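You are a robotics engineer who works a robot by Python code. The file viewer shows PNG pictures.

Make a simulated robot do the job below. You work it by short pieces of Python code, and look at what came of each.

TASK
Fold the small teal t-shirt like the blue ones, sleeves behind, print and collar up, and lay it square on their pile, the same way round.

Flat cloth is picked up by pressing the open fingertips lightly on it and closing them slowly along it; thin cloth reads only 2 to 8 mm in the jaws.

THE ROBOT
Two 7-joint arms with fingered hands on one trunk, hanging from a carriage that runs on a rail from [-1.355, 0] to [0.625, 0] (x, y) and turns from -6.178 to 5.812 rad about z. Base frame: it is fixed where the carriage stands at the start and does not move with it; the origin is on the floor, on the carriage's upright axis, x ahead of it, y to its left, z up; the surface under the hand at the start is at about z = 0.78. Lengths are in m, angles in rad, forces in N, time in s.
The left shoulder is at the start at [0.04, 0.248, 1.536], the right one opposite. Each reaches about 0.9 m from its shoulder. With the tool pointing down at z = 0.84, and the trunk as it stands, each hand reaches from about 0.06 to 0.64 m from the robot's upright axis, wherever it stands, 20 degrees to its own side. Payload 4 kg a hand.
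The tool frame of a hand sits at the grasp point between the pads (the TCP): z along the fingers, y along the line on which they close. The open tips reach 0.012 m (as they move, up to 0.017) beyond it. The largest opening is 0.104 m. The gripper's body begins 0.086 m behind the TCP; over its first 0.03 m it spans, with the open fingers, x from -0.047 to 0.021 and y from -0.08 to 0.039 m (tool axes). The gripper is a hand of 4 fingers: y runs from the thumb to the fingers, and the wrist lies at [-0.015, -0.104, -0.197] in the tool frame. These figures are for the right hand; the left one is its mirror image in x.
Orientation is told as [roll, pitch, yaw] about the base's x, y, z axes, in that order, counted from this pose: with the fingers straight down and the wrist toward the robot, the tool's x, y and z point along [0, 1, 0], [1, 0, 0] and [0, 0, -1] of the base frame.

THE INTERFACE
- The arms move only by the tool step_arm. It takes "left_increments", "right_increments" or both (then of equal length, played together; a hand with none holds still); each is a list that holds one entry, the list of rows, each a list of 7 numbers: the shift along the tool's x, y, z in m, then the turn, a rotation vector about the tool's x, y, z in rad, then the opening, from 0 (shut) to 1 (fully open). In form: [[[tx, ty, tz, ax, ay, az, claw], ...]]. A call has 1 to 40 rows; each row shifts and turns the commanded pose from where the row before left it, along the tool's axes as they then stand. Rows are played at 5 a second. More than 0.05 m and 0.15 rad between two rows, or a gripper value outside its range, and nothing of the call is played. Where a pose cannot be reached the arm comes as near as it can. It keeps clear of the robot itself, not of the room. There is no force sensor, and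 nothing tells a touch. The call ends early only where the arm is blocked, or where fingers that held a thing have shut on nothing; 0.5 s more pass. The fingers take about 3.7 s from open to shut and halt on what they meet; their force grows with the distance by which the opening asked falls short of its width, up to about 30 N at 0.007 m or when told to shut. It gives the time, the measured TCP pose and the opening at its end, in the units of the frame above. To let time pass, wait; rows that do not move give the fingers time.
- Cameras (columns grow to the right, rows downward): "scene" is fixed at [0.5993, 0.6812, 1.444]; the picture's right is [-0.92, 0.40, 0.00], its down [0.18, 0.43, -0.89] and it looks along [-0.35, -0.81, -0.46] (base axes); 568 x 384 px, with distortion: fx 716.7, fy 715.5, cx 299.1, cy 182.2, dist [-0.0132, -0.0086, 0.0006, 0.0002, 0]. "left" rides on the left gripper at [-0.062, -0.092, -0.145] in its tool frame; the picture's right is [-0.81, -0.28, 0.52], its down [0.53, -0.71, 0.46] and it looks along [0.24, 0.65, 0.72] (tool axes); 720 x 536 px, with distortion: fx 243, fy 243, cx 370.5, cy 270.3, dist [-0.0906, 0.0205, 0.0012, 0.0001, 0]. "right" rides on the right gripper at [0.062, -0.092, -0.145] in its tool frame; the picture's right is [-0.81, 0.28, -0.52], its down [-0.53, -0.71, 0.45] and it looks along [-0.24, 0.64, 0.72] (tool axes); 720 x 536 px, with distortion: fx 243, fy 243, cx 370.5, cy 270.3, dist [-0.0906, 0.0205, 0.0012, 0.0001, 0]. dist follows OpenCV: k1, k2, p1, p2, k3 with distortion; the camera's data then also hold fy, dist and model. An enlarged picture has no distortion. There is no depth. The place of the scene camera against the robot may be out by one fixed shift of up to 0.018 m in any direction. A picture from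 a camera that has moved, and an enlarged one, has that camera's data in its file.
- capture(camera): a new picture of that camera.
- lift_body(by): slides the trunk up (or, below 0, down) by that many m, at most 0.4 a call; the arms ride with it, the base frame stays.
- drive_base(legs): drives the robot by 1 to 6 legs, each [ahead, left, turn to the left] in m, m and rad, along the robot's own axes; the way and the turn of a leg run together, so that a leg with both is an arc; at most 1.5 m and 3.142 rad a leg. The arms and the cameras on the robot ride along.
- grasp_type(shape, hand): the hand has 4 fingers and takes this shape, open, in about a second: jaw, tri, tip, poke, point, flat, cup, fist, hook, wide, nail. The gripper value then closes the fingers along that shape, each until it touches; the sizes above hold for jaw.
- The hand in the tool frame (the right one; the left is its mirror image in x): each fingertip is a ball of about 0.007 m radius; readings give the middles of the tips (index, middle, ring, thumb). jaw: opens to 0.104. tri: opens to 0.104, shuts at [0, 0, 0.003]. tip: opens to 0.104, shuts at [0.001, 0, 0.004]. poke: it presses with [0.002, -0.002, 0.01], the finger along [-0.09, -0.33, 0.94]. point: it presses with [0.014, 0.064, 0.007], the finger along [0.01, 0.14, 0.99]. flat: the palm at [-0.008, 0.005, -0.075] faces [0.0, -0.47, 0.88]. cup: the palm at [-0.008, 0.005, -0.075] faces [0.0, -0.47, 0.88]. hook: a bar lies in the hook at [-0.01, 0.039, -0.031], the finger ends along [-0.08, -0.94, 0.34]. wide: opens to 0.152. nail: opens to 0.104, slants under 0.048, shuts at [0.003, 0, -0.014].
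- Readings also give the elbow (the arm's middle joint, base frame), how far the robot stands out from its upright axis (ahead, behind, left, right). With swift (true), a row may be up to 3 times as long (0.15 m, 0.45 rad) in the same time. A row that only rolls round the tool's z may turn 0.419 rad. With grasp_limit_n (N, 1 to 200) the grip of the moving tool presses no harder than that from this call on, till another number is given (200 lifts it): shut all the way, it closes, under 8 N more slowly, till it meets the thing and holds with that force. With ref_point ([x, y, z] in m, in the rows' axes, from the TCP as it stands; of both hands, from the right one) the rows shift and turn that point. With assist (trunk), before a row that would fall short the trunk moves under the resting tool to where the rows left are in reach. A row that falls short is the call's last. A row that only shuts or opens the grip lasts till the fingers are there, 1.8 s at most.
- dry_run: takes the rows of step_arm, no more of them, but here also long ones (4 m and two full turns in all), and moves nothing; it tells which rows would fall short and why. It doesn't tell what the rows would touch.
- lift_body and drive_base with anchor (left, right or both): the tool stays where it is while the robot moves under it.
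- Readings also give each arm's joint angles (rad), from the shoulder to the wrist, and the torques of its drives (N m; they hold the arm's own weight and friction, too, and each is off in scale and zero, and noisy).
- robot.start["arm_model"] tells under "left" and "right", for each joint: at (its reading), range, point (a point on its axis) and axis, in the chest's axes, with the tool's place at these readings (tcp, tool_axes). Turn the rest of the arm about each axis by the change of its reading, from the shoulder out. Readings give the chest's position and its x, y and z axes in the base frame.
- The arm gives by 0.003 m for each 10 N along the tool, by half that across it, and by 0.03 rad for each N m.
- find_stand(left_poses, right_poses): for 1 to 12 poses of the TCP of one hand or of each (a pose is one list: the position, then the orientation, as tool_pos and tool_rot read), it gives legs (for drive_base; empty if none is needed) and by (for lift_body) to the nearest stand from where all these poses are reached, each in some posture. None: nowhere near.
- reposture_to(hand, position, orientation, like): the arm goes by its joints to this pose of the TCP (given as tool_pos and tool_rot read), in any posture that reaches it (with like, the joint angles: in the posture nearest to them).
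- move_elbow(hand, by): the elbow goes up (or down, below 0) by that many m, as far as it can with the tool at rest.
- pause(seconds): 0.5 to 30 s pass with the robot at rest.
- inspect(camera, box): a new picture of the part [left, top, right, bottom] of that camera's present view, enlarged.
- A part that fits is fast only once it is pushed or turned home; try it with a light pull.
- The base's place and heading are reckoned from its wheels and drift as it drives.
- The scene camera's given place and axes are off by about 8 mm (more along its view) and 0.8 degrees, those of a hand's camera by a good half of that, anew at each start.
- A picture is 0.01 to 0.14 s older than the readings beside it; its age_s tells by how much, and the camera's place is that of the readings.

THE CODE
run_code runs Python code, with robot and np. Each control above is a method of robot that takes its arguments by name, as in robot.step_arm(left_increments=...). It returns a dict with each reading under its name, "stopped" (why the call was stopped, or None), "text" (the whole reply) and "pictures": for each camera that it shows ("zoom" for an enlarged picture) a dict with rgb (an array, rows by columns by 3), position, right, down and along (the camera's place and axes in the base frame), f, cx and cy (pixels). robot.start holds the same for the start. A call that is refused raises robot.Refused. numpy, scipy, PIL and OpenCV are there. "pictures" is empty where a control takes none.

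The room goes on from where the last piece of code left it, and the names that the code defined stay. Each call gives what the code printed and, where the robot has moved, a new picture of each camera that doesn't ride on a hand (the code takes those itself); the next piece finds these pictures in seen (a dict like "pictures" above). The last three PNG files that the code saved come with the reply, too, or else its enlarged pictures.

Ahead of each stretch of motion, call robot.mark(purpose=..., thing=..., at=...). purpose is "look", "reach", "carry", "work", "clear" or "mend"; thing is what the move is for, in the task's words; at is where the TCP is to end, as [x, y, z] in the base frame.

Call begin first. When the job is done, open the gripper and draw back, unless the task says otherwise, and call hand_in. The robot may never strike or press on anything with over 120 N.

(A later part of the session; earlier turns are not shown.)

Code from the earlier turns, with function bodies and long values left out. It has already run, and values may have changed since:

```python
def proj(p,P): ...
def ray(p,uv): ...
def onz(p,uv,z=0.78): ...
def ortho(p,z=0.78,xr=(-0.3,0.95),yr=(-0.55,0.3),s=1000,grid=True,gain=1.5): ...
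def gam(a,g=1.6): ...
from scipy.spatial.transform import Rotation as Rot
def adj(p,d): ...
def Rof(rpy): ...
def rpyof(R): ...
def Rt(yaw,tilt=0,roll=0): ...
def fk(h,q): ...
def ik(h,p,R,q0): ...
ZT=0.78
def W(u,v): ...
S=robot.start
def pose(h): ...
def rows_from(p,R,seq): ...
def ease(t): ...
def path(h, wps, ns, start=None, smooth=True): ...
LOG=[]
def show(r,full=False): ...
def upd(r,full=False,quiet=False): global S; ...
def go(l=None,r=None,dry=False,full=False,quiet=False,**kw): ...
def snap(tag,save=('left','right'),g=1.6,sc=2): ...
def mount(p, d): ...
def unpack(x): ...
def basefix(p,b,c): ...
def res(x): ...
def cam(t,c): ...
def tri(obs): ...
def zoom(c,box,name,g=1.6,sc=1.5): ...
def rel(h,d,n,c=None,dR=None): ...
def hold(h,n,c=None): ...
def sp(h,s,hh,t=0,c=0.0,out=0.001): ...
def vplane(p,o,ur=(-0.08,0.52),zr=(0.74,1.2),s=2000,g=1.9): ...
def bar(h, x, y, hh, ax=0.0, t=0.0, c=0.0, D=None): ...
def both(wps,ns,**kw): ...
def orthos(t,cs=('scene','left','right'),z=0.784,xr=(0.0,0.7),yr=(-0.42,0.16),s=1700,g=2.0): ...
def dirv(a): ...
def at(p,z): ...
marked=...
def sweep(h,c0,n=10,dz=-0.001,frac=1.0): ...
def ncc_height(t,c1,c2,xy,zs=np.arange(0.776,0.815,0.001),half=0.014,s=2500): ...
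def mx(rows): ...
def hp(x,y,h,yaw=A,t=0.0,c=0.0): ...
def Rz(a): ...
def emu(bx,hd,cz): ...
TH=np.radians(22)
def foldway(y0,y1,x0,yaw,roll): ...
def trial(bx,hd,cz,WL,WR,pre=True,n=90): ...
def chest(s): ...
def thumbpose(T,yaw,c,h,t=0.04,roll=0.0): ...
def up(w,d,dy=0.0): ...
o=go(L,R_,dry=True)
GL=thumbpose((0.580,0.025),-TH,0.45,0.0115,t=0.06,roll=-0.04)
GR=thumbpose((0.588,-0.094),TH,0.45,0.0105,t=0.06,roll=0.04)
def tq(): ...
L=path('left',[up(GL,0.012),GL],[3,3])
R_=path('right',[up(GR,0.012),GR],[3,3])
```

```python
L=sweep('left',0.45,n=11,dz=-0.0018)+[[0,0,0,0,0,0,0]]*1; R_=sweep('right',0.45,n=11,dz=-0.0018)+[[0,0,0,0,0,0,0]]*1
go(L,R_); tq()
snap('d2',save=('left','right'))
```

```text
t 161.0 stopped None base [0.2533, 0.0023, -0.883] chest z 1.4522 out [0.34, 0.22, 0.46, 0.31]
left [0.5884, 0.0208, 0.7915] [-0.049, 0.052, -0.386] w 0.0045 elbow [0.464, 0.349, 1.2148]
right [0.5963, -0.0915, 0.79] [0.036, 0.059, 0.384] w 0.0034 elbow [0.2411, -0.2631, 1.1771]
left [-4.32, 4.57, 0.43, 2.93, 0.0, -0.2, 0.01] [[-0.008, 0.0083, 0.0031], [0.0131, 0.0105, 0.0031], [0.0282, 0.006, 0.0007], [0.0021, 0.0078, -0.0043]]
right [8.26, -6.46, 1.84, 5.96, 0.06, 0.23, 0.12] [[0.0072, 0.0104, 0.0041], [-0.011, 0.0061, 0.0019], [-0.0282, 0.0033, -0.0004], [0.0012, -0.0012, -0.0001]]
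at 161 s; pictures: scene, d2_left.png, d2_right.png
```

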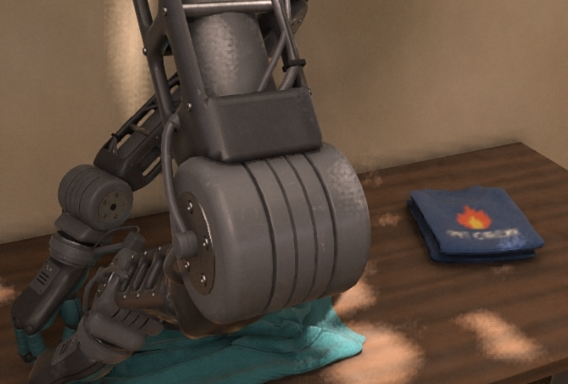

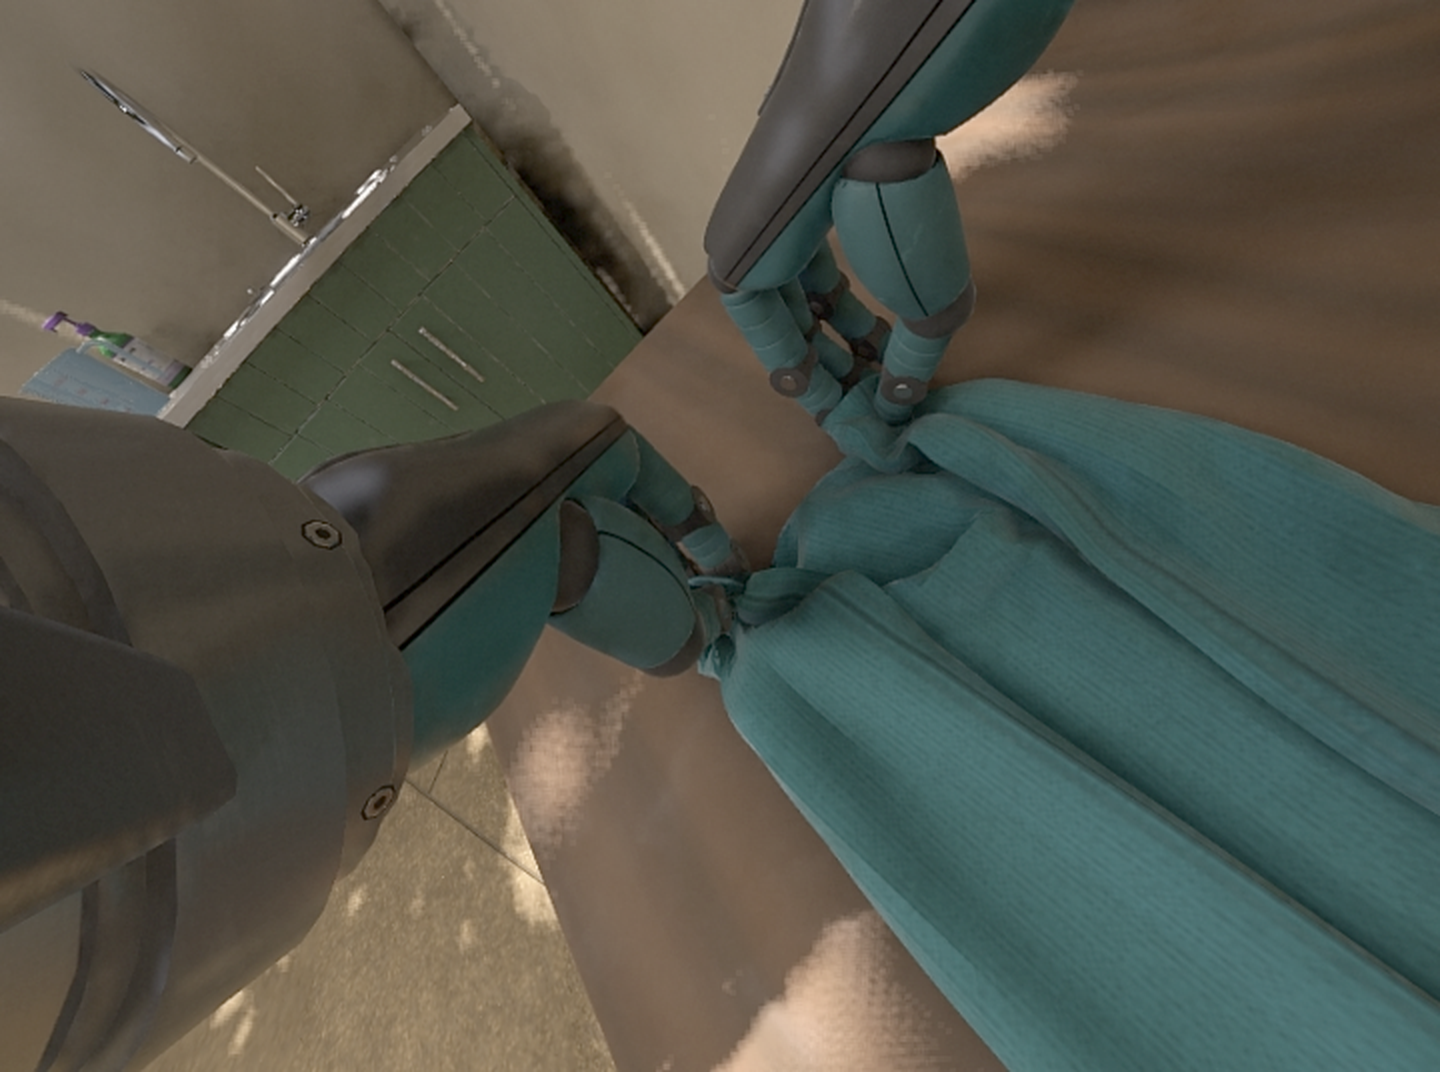

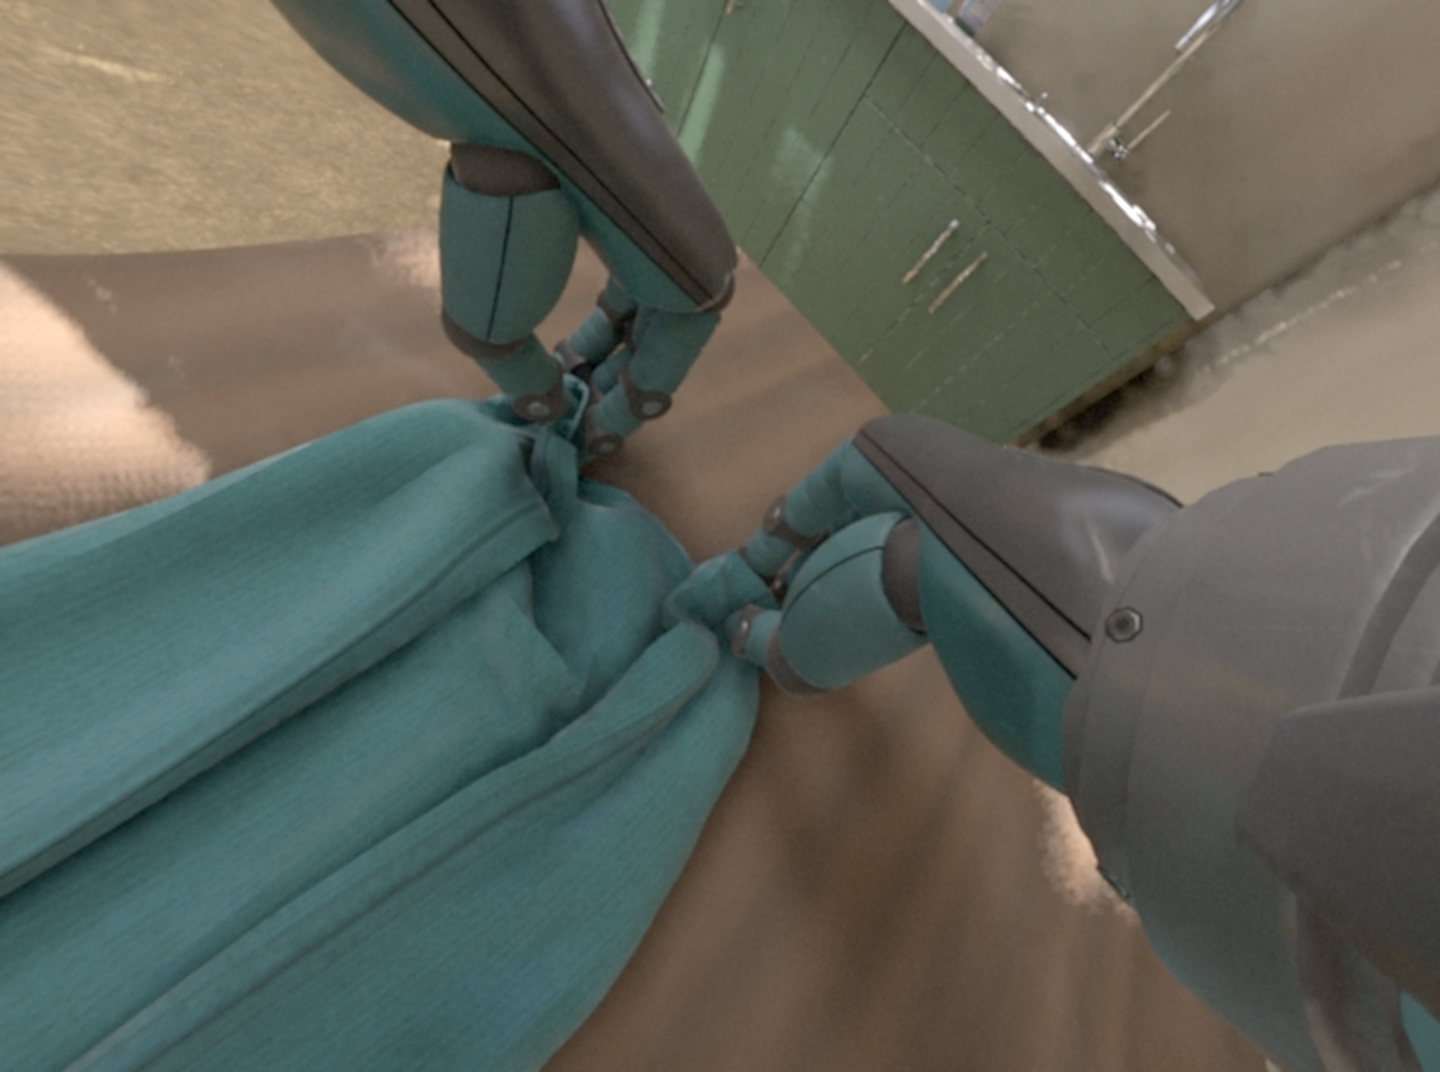

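```python
orthos('d2',cs=('scene',),xr=(0.1,0.7),yr=(-0.3,0.12),s=1800)
orthos('d2',cs=('left','right'),xr=(0.42,0.68),yr=(-0.17,0.09),s=4000,z=0.788)
```

```text
at 161 s; pictures: o_d2_scene.png, o_d2_left.png, o_d2_right.png
```

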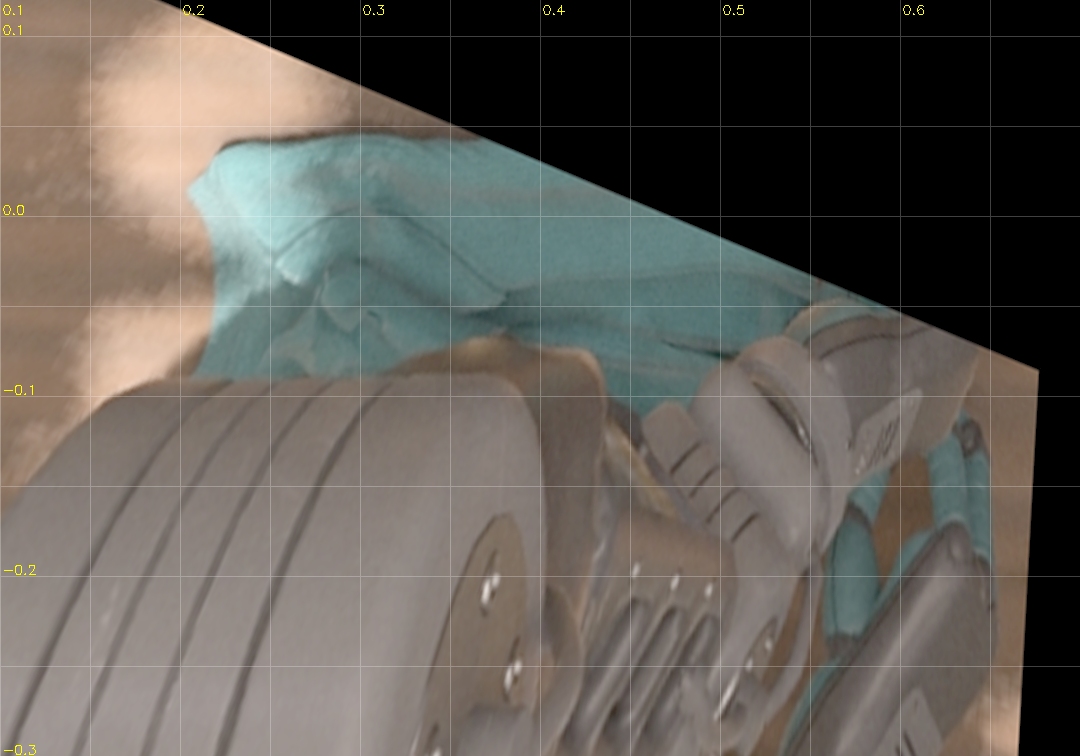

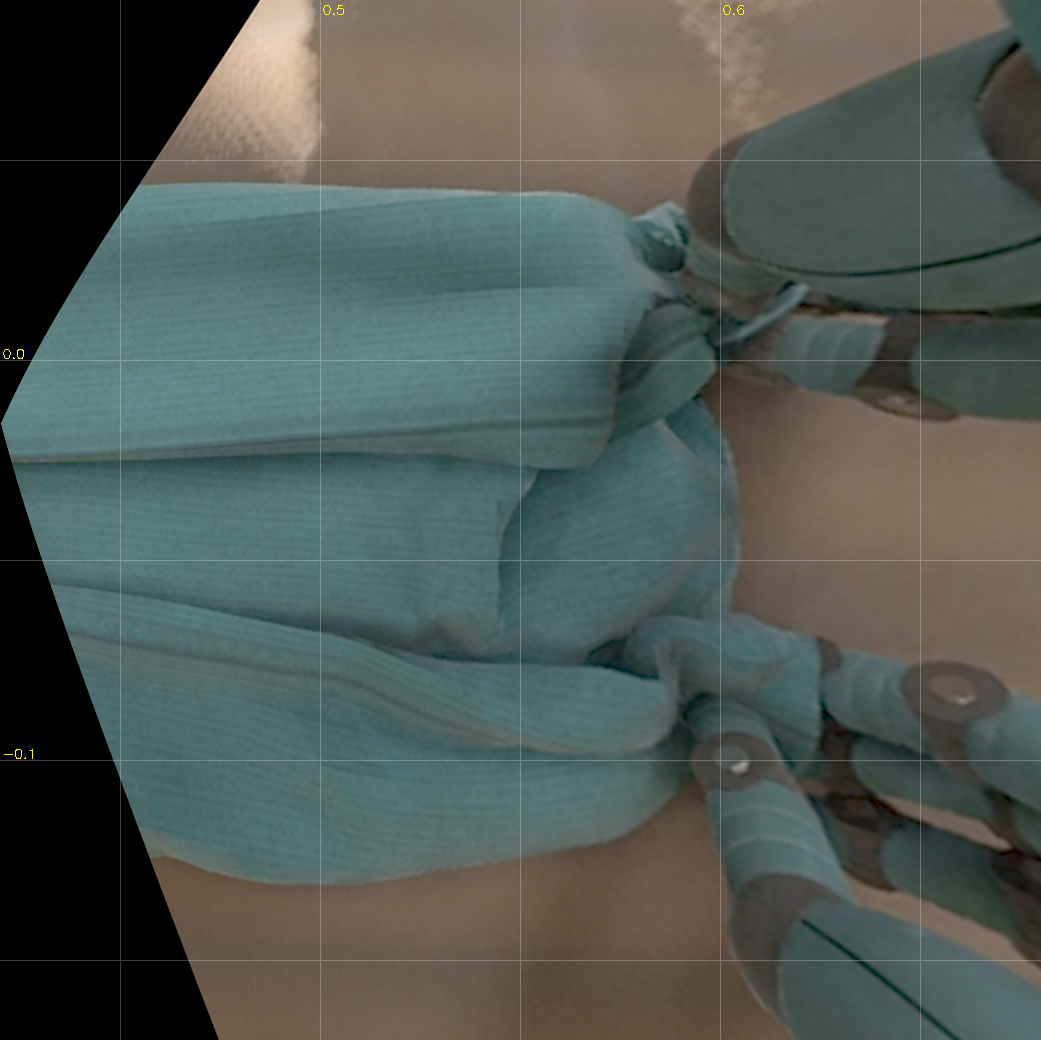

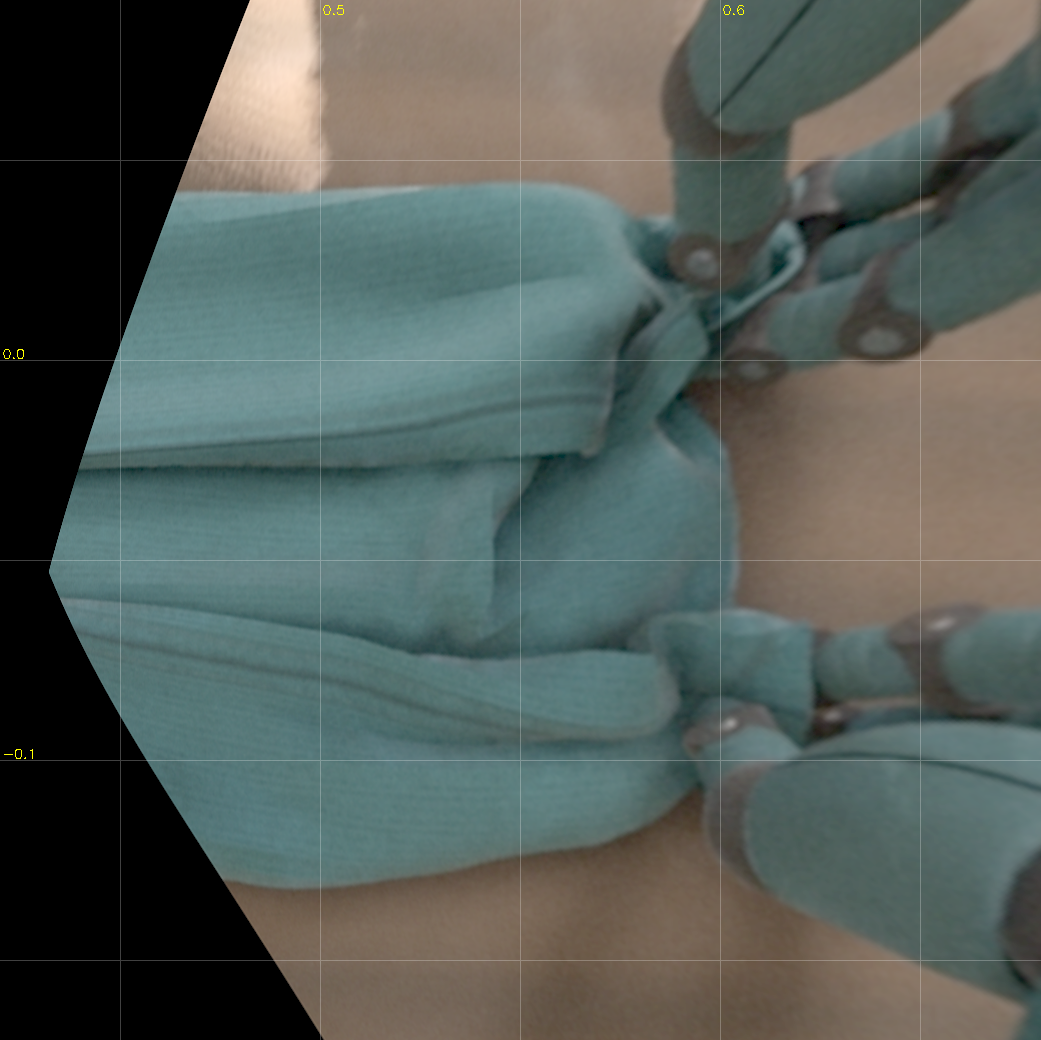

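```python
robot.mark(purpose="work", thing="hem of the teal t-shirt, folded up to the collar", at=[0.253,0.022,0.815])
def wpL(x,y,h,t): return (np.array([x,y,ZT+h]),Rt(-TH,t,-0.04),0.0)
def wpR(x,y,h,t): return (np.array([x,y,ZT+h]),Rt(TH,t,0.04),0.0)
arc=[(-0.010,0.06,0.03),(-0.040,0.11,0.0),(-0.088,0.15,-0.04),(-0.15,0.172,-0.08)]
L=path('left',[wpL(0.588+dx,0.021+0.0005*i,h,t) for i,(dx,h,t) in enumerate(arc)],[4,3,3,4])
R_=path('right',[wpR(0.596+dx-0.0015*i,-0.094-0.003*i,h,t) for i,(dx,h,t) in enumerate(arc)],[4,3,3,4])
print(mx(L),mx(R_))
o=go(L,R_,dry=True)
if 'every row is in reach' in o['text']:
    go(L,R_); snap('d3',save=('left','right'))
```

```text
(np.float64(0.022), np.float64(0.014)) (np.float64(0.022), np.float64(0.014))
every row is in reach
left fingertips at the last pose, as now bent (base frame): [[0.443, 0.013, 0.948], [0.452, 0.03, 0.948], [0.454, 0.045, 0.95], [0.447, 0.023, 0.956]]
right fingertips at the last pose, as now bent (base frame): [[0.447, -0.092, 0.948], [0.45, -0.11, 0.948], [0.454, -0.128, 0.95], [0.441, -0.102, 0.951]]
t 164.5 stopped None base [0.2533, 0.0023, -0.883] chest z 1.4517 out [0.25, 0.26, 0.48, 0.45]
left [0.4376, 0.022, 0.9498] [-0.035, -0.072, -0.386] w 0.0032 elbow [0.4529, 0.3942, 1.2669]
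right [0.4408, -0.1026, 0.9516] [0.042, -0.072, 0.382] w 0.0021 elbow [0.059, -0.3761, 1.187]
at 165 s; pictures: scene, d3_left.png, d3_right.png
```

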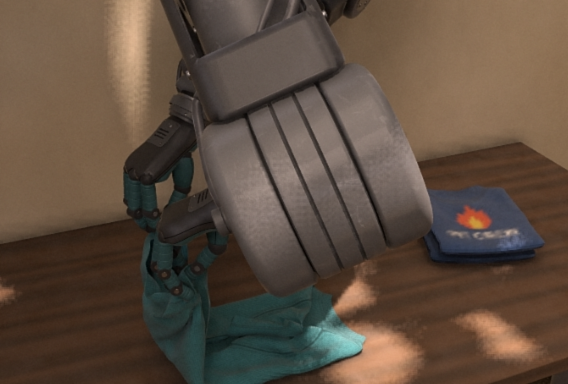

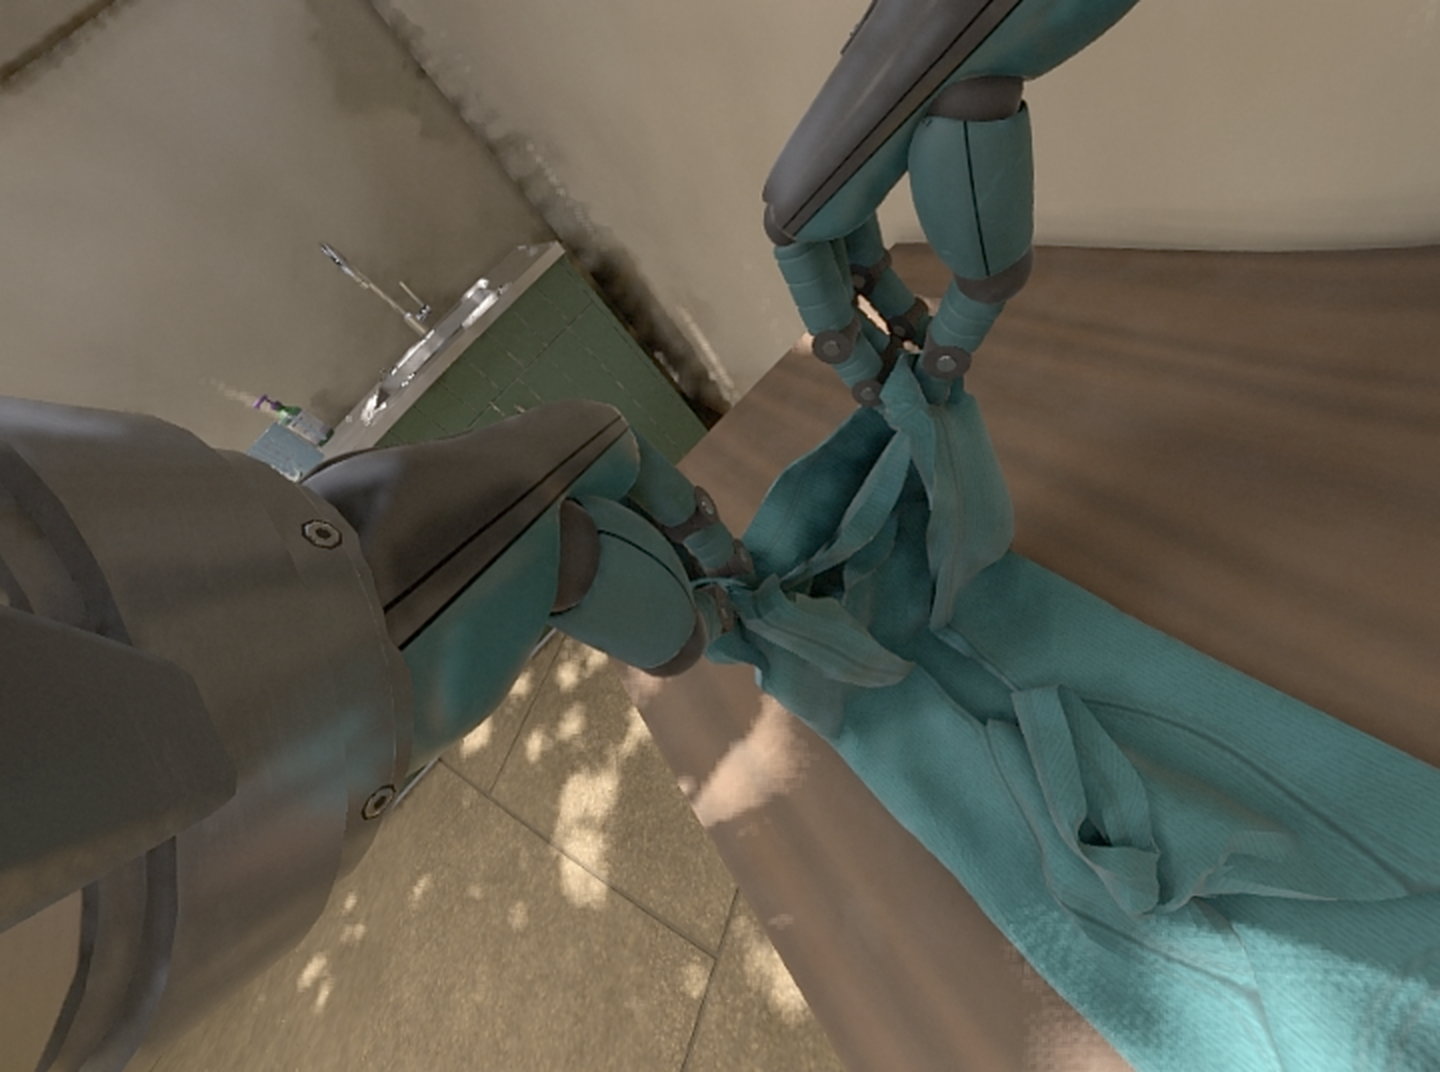

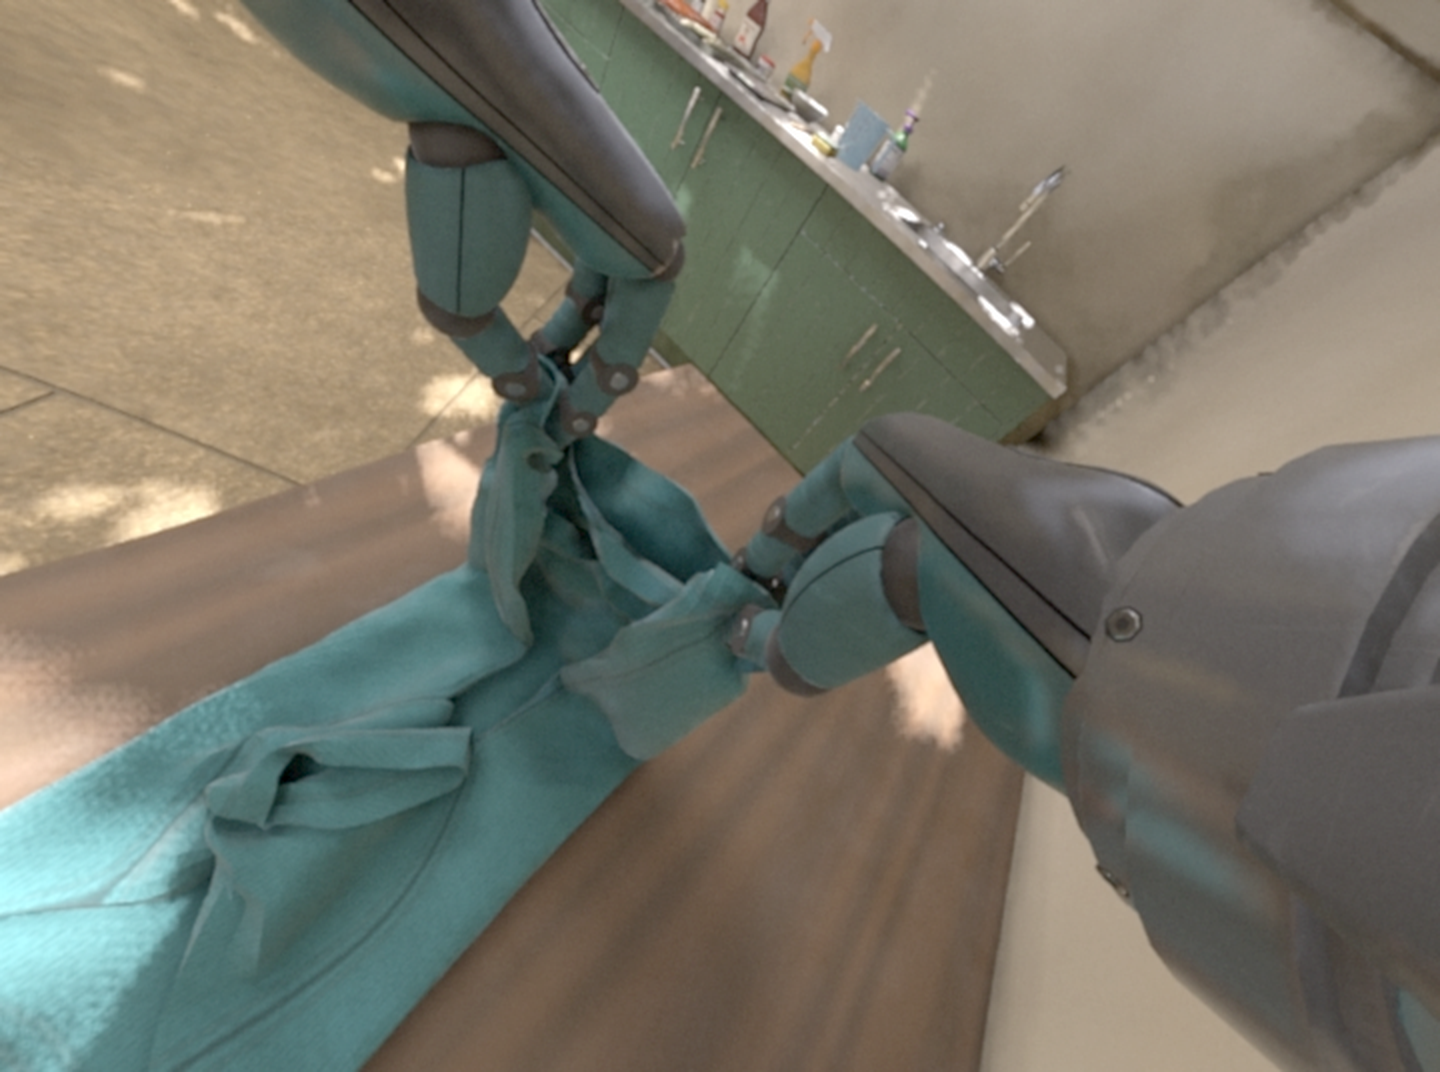

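```python
def jac(h,q):
    p,R,_=fk(h,q); J=[]
    for i in range(7):
        d=np.zeros(7); d[i]=1e-5; p2,R2,_=fk(h,np.array(q)+d)
        J.append(np.r_[(p2-p)/1e-5,Rot.from_matrix(R2@R.T).as_rotvec()/1e-5])
    return np.array(J).T
def swv(h,q):
    sg=-1 if h=='right' else 1
    p,R,pts=fk(h,q); sh,el,wr=pts[1],pts[3],pts[6]
    m=np.array([1,sg,1]); sh,el,wr=sh*m,el*m,wr*m
    u=(wr-sh)/np.linalg.norm(wr-sh); e=el-sh; e=e-(e@u)*u
    return u,e,el,wr
seenq=set()
for s in LOG[-14:]:
    for h in ['right','left']:
        q=s[h+'_joint angles']; u,e,el,wr=swv(h,q)
        k=(h,tuple(np.round(q,1)))
        if k in seenq: continue
        seenq.add(k)
        print(s['time'],h,np.round(q,2),'wr',np.round(wr,2),'el',np.round(el,2),'e',np.round(e/np.linalg.norm(e),2),round(np.linalg.norm(e),2))
print(S['right_joint torques'])
```

```text
129.8 right [-0.8   0.31 -0.61  1.81 -0.88 -0.67  1.13] wr [ 0.05  0.12 -0.5 ] el [-0.17  0.33 -0.24] e [-0.84  0.52 -0.15] 0.25
129.8 left [-1.02  0.55 -0.54  1.98 -0.84 -0.7   1.35] wr [-0.01  0.2  -0.46] el [-0.19  0.4  -0.17] e [-0.77  0.64  0.02] 0.27
132.7 right [-0.3   0.2  -0.66  1.31 -0.72 -0.54  1.13] wr [ 0.2   0.11 -0.59] el [-0.03  0.29 -0.31] e [-0.76  0.55 -0.33] 0.19
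132.7 left [-0.66  0.27 -0.52  1.44 -1.13 -0.61  1.73] wr [ 0.06  0.18 -0.59] el [-0.13  0.32 -0.27] e [-0.87  0.48 -0.08] 0.21
133.8 right [-0.27  0.13 -0.63  1.18 -0.85 -0.48  1.22] wr [ 0.2   0.11 -0.61] el [-0.02  0.27 -0.32] e [-0.79  0.51 -0.33] 0.17
133.8 left [-0.61  0.25 -0.52  1.33 -1.23 -0.58  1.83] wr [ 0.06  0.19 -0.61] el [-0.12  0.31 -0.28] e [-0.88  0.47 -0.08] 0.19
136.1 right [-0.32  0.14 -0.62  1.2  -0.9  -0.47  1.26] wr [ 0.18  0.11 -0.61] el [-0.04  0.27 -0.32] e [-0.81  0.5  -0.3 ] 0.17
136.1 left [-0.63  0.24 -0.54  1.32 -1.28 -0.58  1.89] wr [ 0.05  0.18 -0.61] el [-0.13  0.31 -0.27] e [-0.88  0.48 -0.06] 0.19
138.3 right [-0.33  0.19 -0.68  1.28 -0.91 -0.53  1.33] wr [ 0.18  0.11 -0.6 ] el [-0.04  0.29 -0.31] e [-0.78  0.55 -0.3 ] 0.18
138.3 left [-0.61  0.38 -0.53  1.42 -1.16 -0.46  1.7 ] wr [ 0.08  0.23 -0.6 ] el [-0.11  0.35 -0.27] e [-0.83  0.56 -0.08] 0.21
142.8 right [-0.57  0.25 -0.99  1.   -1.97 -1.06  2.48] wr [-0.09  0.13 -0.62] el [-0.12  0.3  -0.28] e [-0.68  0.74  0.  ] 0.15
142.8 left [-0.59  0.36 -0.8   1.05 -1.96 -0.96  2.6 ] wr [-0.05  0.22 -0.63] el [-0.12  0.34 -0.27] e [-0.74  0.67  0.07] 0.16
144.5 right [-0.6   0.26 -0.97  1.03 -1.92 -1.    2.44] wr [-0.1   0.13 -0.61] el [-0.13  0.31 -0.27] e [-0.68  0.73  0.01] 0.15
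144.5 left [-0.64  0.38 -0.78  1.12 -1.9  -0.88  2.53] wr [-0.06  0.22 -0.62] el [-0.13  0.35 -0.26] e [-0.74  0.67  0.08] 0.17
147.7 right [-0.9   0.38 -0.68  1.8  -1.24 -0.66  1.5 ] wr [-0.01  0.13 -0.49] el [-0.19  0.35 -0.21] e [-0.8   0.59 -0.06] 0.26
147.7 left [-0.99  0.5  -0.48  1.83 -1.22 -0.58  1.69] wr [-0.01  0.22 -0.5 ] el [-0.19  0.39 -0.18] e [-0.81  0.59  0.04] 0.26
154.1 right [ 0.43 -0.11 -1.4   1.07  0.5  -0.67 -0.04] wr [ 0.3  -0.16 -0.46] el [ 0.18  0.18 -0.29] e [ 0.16  0.79 -0.6 ] 0.14
154.1 left [-0.79  0.55 -0.32  1.98 -0.55 -0.83  1.49] wr [ 0.14  0.28 -0.46] el [-0.14  0.41 -0.22] e [-0.81  0.56 -0.14] 0.27
155.9 left [-0.79  0.55 -0.31  1.98 -0.55 -0.83  1.48] wr [ 0.14  0.28 -0.46] el [-0.14  0.41 -0.22] e [-0.82  0.56 -0.15] 0.27
158.1 right [ 0.57 -0.24 -1.73  0.78  0.69 -0.45  0.11] wr [ 0.3  -0.17 -0.5 ] el [ 0.2   0.14 -0.26] e [ 0.5   0.78 -0.39] 0.1
158.1 left [-0.7   0.49 -0.34  1.81 -0.57 -0.75  1.49] wr [ 0.15  0.28 -0.5 ] el [-0.12  0.39 -0.24] e [-0.83  0.53 -0.15] 0.25
161.0 right [ 0.53 -0.14 -1.65  0.92  0.59 -0.5   0.1 ] wr [ 0.29 -0.14 -0.51] el [ 0.2   0.17 -0.28] e [ 0.39  0.81 -0.44] 0.12
161.0 left [-0.74  0.47 -0.36  1.82 -0.64 -0.75  1.54] wr [ 0.13  0.26 -0.51] el [-0.14  0.39 -0.24] e [-0.84  0.52 -0.13] 0.25
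164.5 right [ 0.46  0.53 -1.59  2.05  0.23 -0.83  0.4 ] wr [ 0.19  0.   -0.35] el [ 0.17  0.39 -0.27] e [ 0.26  0.84 -0.47] 0.28
164.5 left [-0.95  0.57 -0.8   2.27 -1.14 -1.29  1.74] wr [ 0.02  0.14 -0.35] el [-0.18  0.4  -0.18] e [-0.72  0.68 -0.17] 0.29
[7.27, -0.56, 2.77, 8.3, -0.07, 0.78, 0.06]
at 165 s; pictures: none, as the robot has not moved
```

```python
upd(robot.move_elbow(hand='right',by=-0.05),full=True)
print(swv('right',S['right_joint angles']))
```

```text
t 166.3 stopped None base [0.2533, 0.0023, -0.883] chest z 1.4528 out [0.26, 0.26, 0.48, 0.42]
left [0.4378, 0.0216, 0.9498] [-0.035, -0.072, -0.386] w 0.0032 elbow [0.452, 0.3942, 1.268]
   q [-0.944, 0.569, -0.799, 2.265, -1.138, -1.283, 1.747] 
   tq [-5.6, 0.96, -1.86, 4.99, -0.89, -0.1, 0.08] 
   tips [[-0.0068, 0.0084, 0.0057], [0.0121, 0.0108, 0.0034], [0.0271, 0.0045, 0.0001], [0.0026, 0.0071, -0.004]]
right [0.4409, -0.103, 0.9508] [0.045, -0.075, 0.384] w 0.0021 elbow [-0.0081, -0.2289, 1.1431]
   q [-0.136, 0.386, -1.016, 2.047, 0.291, -0.951, -0.253] 
   tq [2.42, -1.53, -0.82, 9.69, 0.15, 0.65, 0.15] 
   tips [[0.0081, 0.0102, 0.0046], [-0.01, 0.0061, 0.0025], [-0.028, 0.0033, 0.0003], [0.0012, -0.0002, 0.0002]]
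(array([ 0.33982633, -0.53399384, -0.77418903]), array([-0.08682132,  0.19331194, -0.17144593]), array([ 0.01390147,  0.3461938 , -0.309784  ]), array([ 0.1958333 ,  0.00342781, -0.35501789]))
at 167 s; pictures: scene
```

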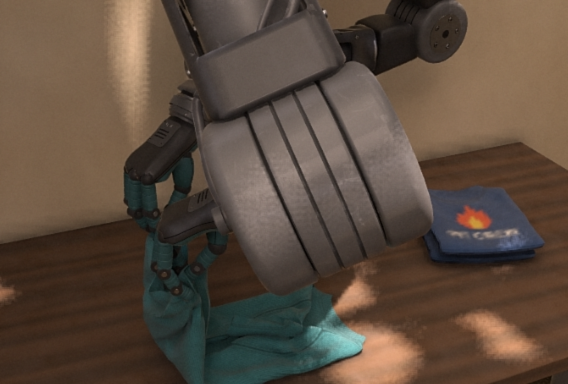

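```python
arc2=[(0.378,0.162,-0.12),(0.322,0.125,-0.17),(0.285,0.085,-0.2)]
L=path('left',[wpL(x,0.0225+0.0005*i,h,t) for i,(x,h,t) in enumerate(arc2)],[4,3,4])
R_=path('right',[wpR(x+0.002,-0.105-0.0015*i,h,t) for i,(x,h,t) in enumerate(arc2)],[4,3,4])
print(mx(L),mx(R_))
o=go(L,R_,dry=True)
if 'every row is in reach' in o['text']:
    go(L,R_); snap('d4',save=('left','right'))
    orthos('d4',cs=('scene',),xr=(0.1,0.6),yr=(-0.25,0.12),s=2200)
```

```text
(np.float64(0.025), np.float64(0.019)) (np.float64(0.025), np.float64(0.019))
every row is in reach
left fingertips at the last pose, as now bent (base frame): [[0.291, 0.014, 0.863], [0.301, 0.03, 0.863], [0.299, 0.047, 0.865], [0.293, 0.024, 0.871]]
right fingertips at the last pose, as now bent (base frame): [[0.294, -0.097, 0.863], [0.297, -0.115, 0.863], [0.301, -0.133, 0.865], [0.287, -0.107, 0.865]]
t 169.2 stopped None base [0.2533, 0.0023, -0.883] chest z 1.4526 out [0.25, 0.26, 0.36, 0.54]
left [0.2859, 0.0229, 0.8656] [-0.037, -0.198, -0.381] w 0.003 elbow [0.3621, 0.3252, 1.2192]
right [0.2864, -0.1087, 0.8646] [0.037, -0.2, 0.384] w 0.0021 elbow [-0.126, -0.2719, 1.2171]
at 169 s; pictures: scene, d4_left.png, d4_right.png, o_d4_scene.png
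```

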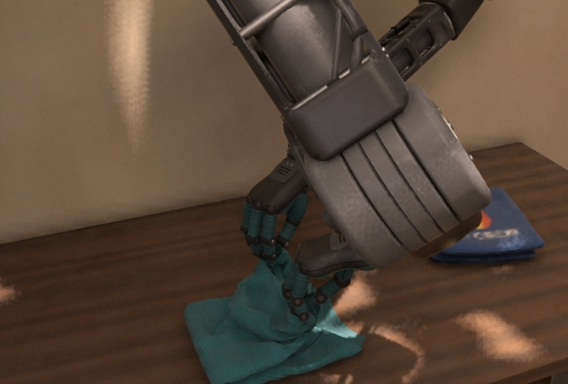

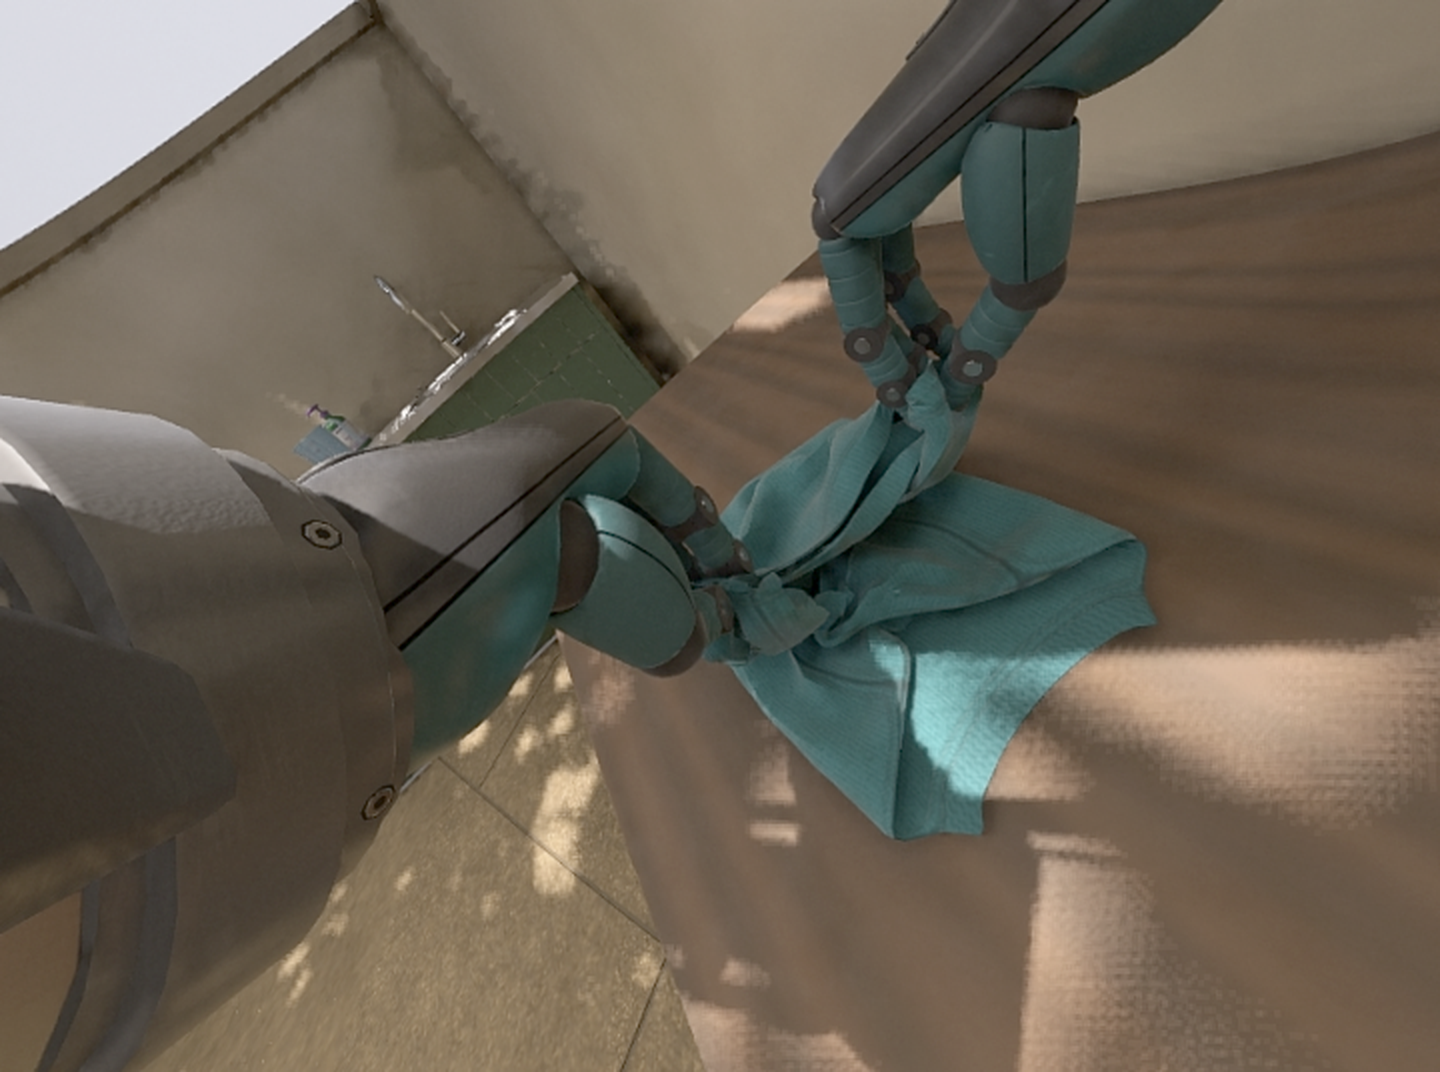

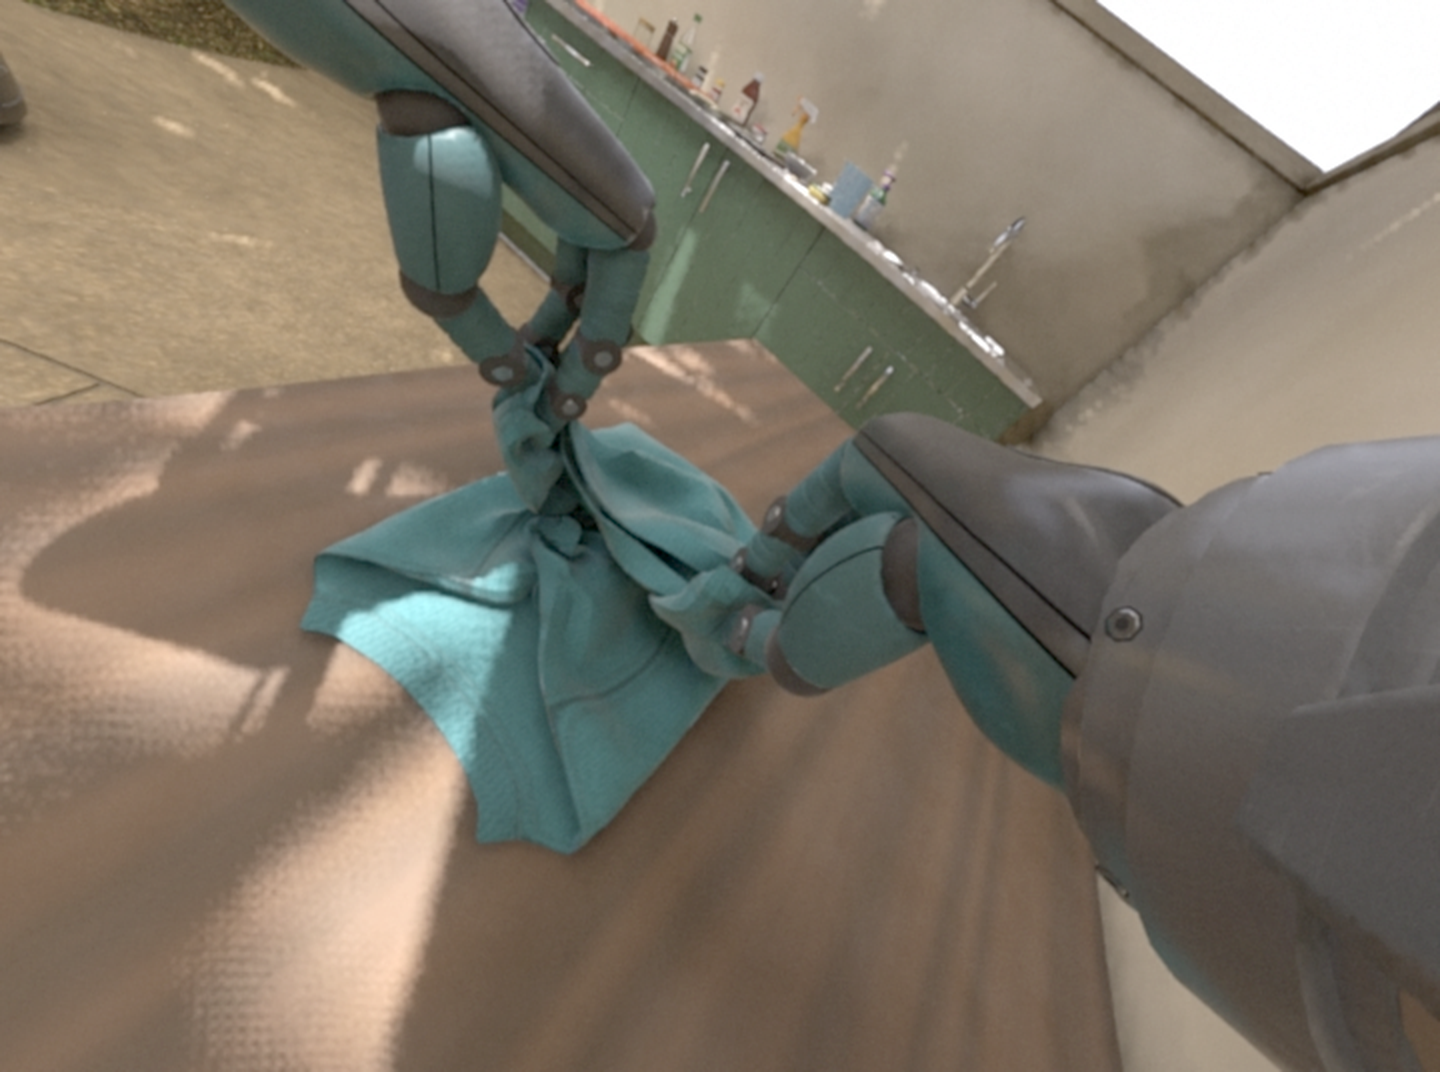

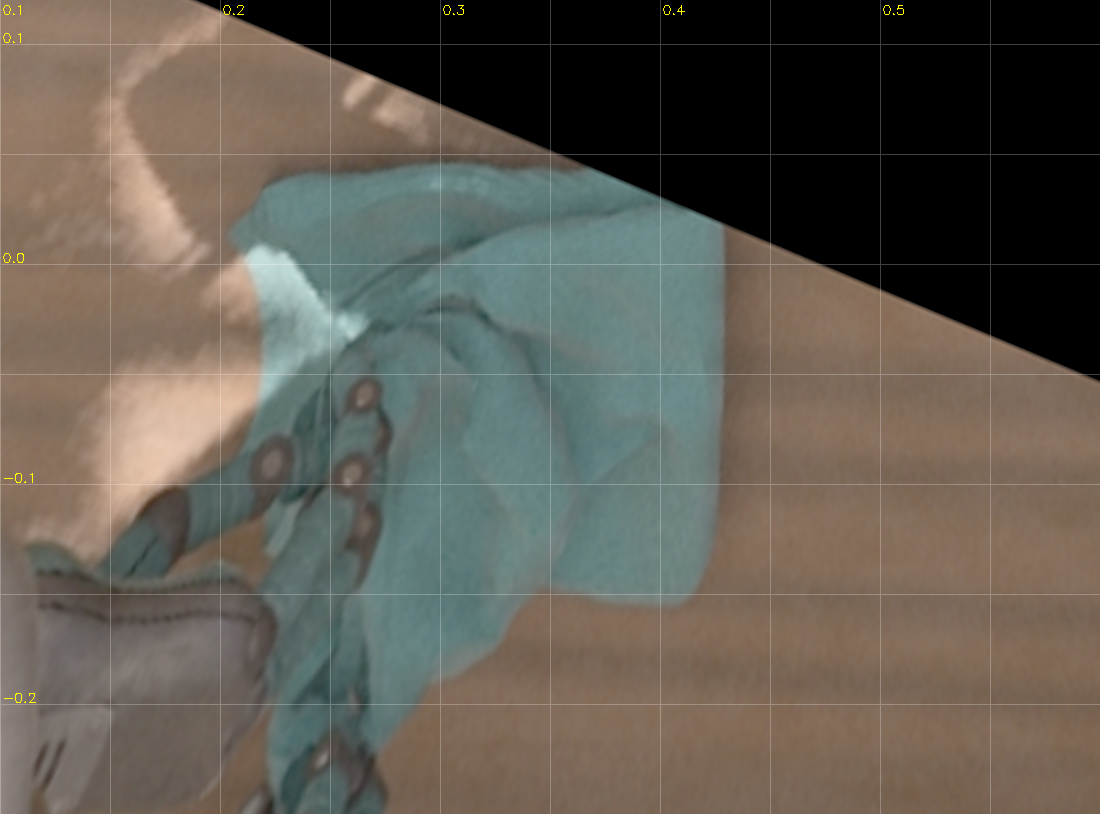

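```python
arc3=[(0.262,0.058,-0.2),(0.247,0.034,-0.18)]
L=path('left',[wpL(x,0.024,h,t) for i,(x,h,t) in enumerate(arc3)],[3,3])
R_=path('right',[wpR(x,-0.109,h,t) for i,(x,h,t) in enumerate(arc3)],[3,3])
print(mx(L),mx(R_))
o=go(L,R_,dry=True)
if 'every row is in reach' in o['text']:
    go(L,R_); snap('d5',save=('left','right'))
    orthos('d5',cs=('scene',),xr=(0.1,0.6),yr=(-0.25,0.12),s=2200)
```

```text
(np.float64(0.015), np.float64(0.01)) (np.float64(0.015), np.float64(0.009))
every row is in reach
left fingertips at the last pose, as now bent (base frame): [[0.252, 0.015, 0.812], [0.262, 0.031, 0.811], [0.261, 0.048, 0.813], [0.255, 0.025, 0.819]]
right fingertips at the last pose, as now bent (base frame): [[0.255, -0.097, 0.812], [0.258, -0.116, 0.812], [0.262, -0.134, 0.814], [0.248, -0.108, 0.814]]
t 171.0 stopped None base [0.2533, 0.0023, -0.883] chest z 1.4526 out [0.25, 0.24, 0.32, 0.54]
left [0.2468, 0.0246, 0.8136] [-0.043, -0.183, -0.38] w 0.003 elbow [0.3369, 0.285, 1.2011]
right [0.2477, -0.1085, 0.8142] [0.044, -0.181, 0.382] w 0.0021 elbow [-0.1231, -0.277, 1.2171]
at 171 s; pictures: scene, d5_left.png, d5_right.png, o_d5_scene.png
```

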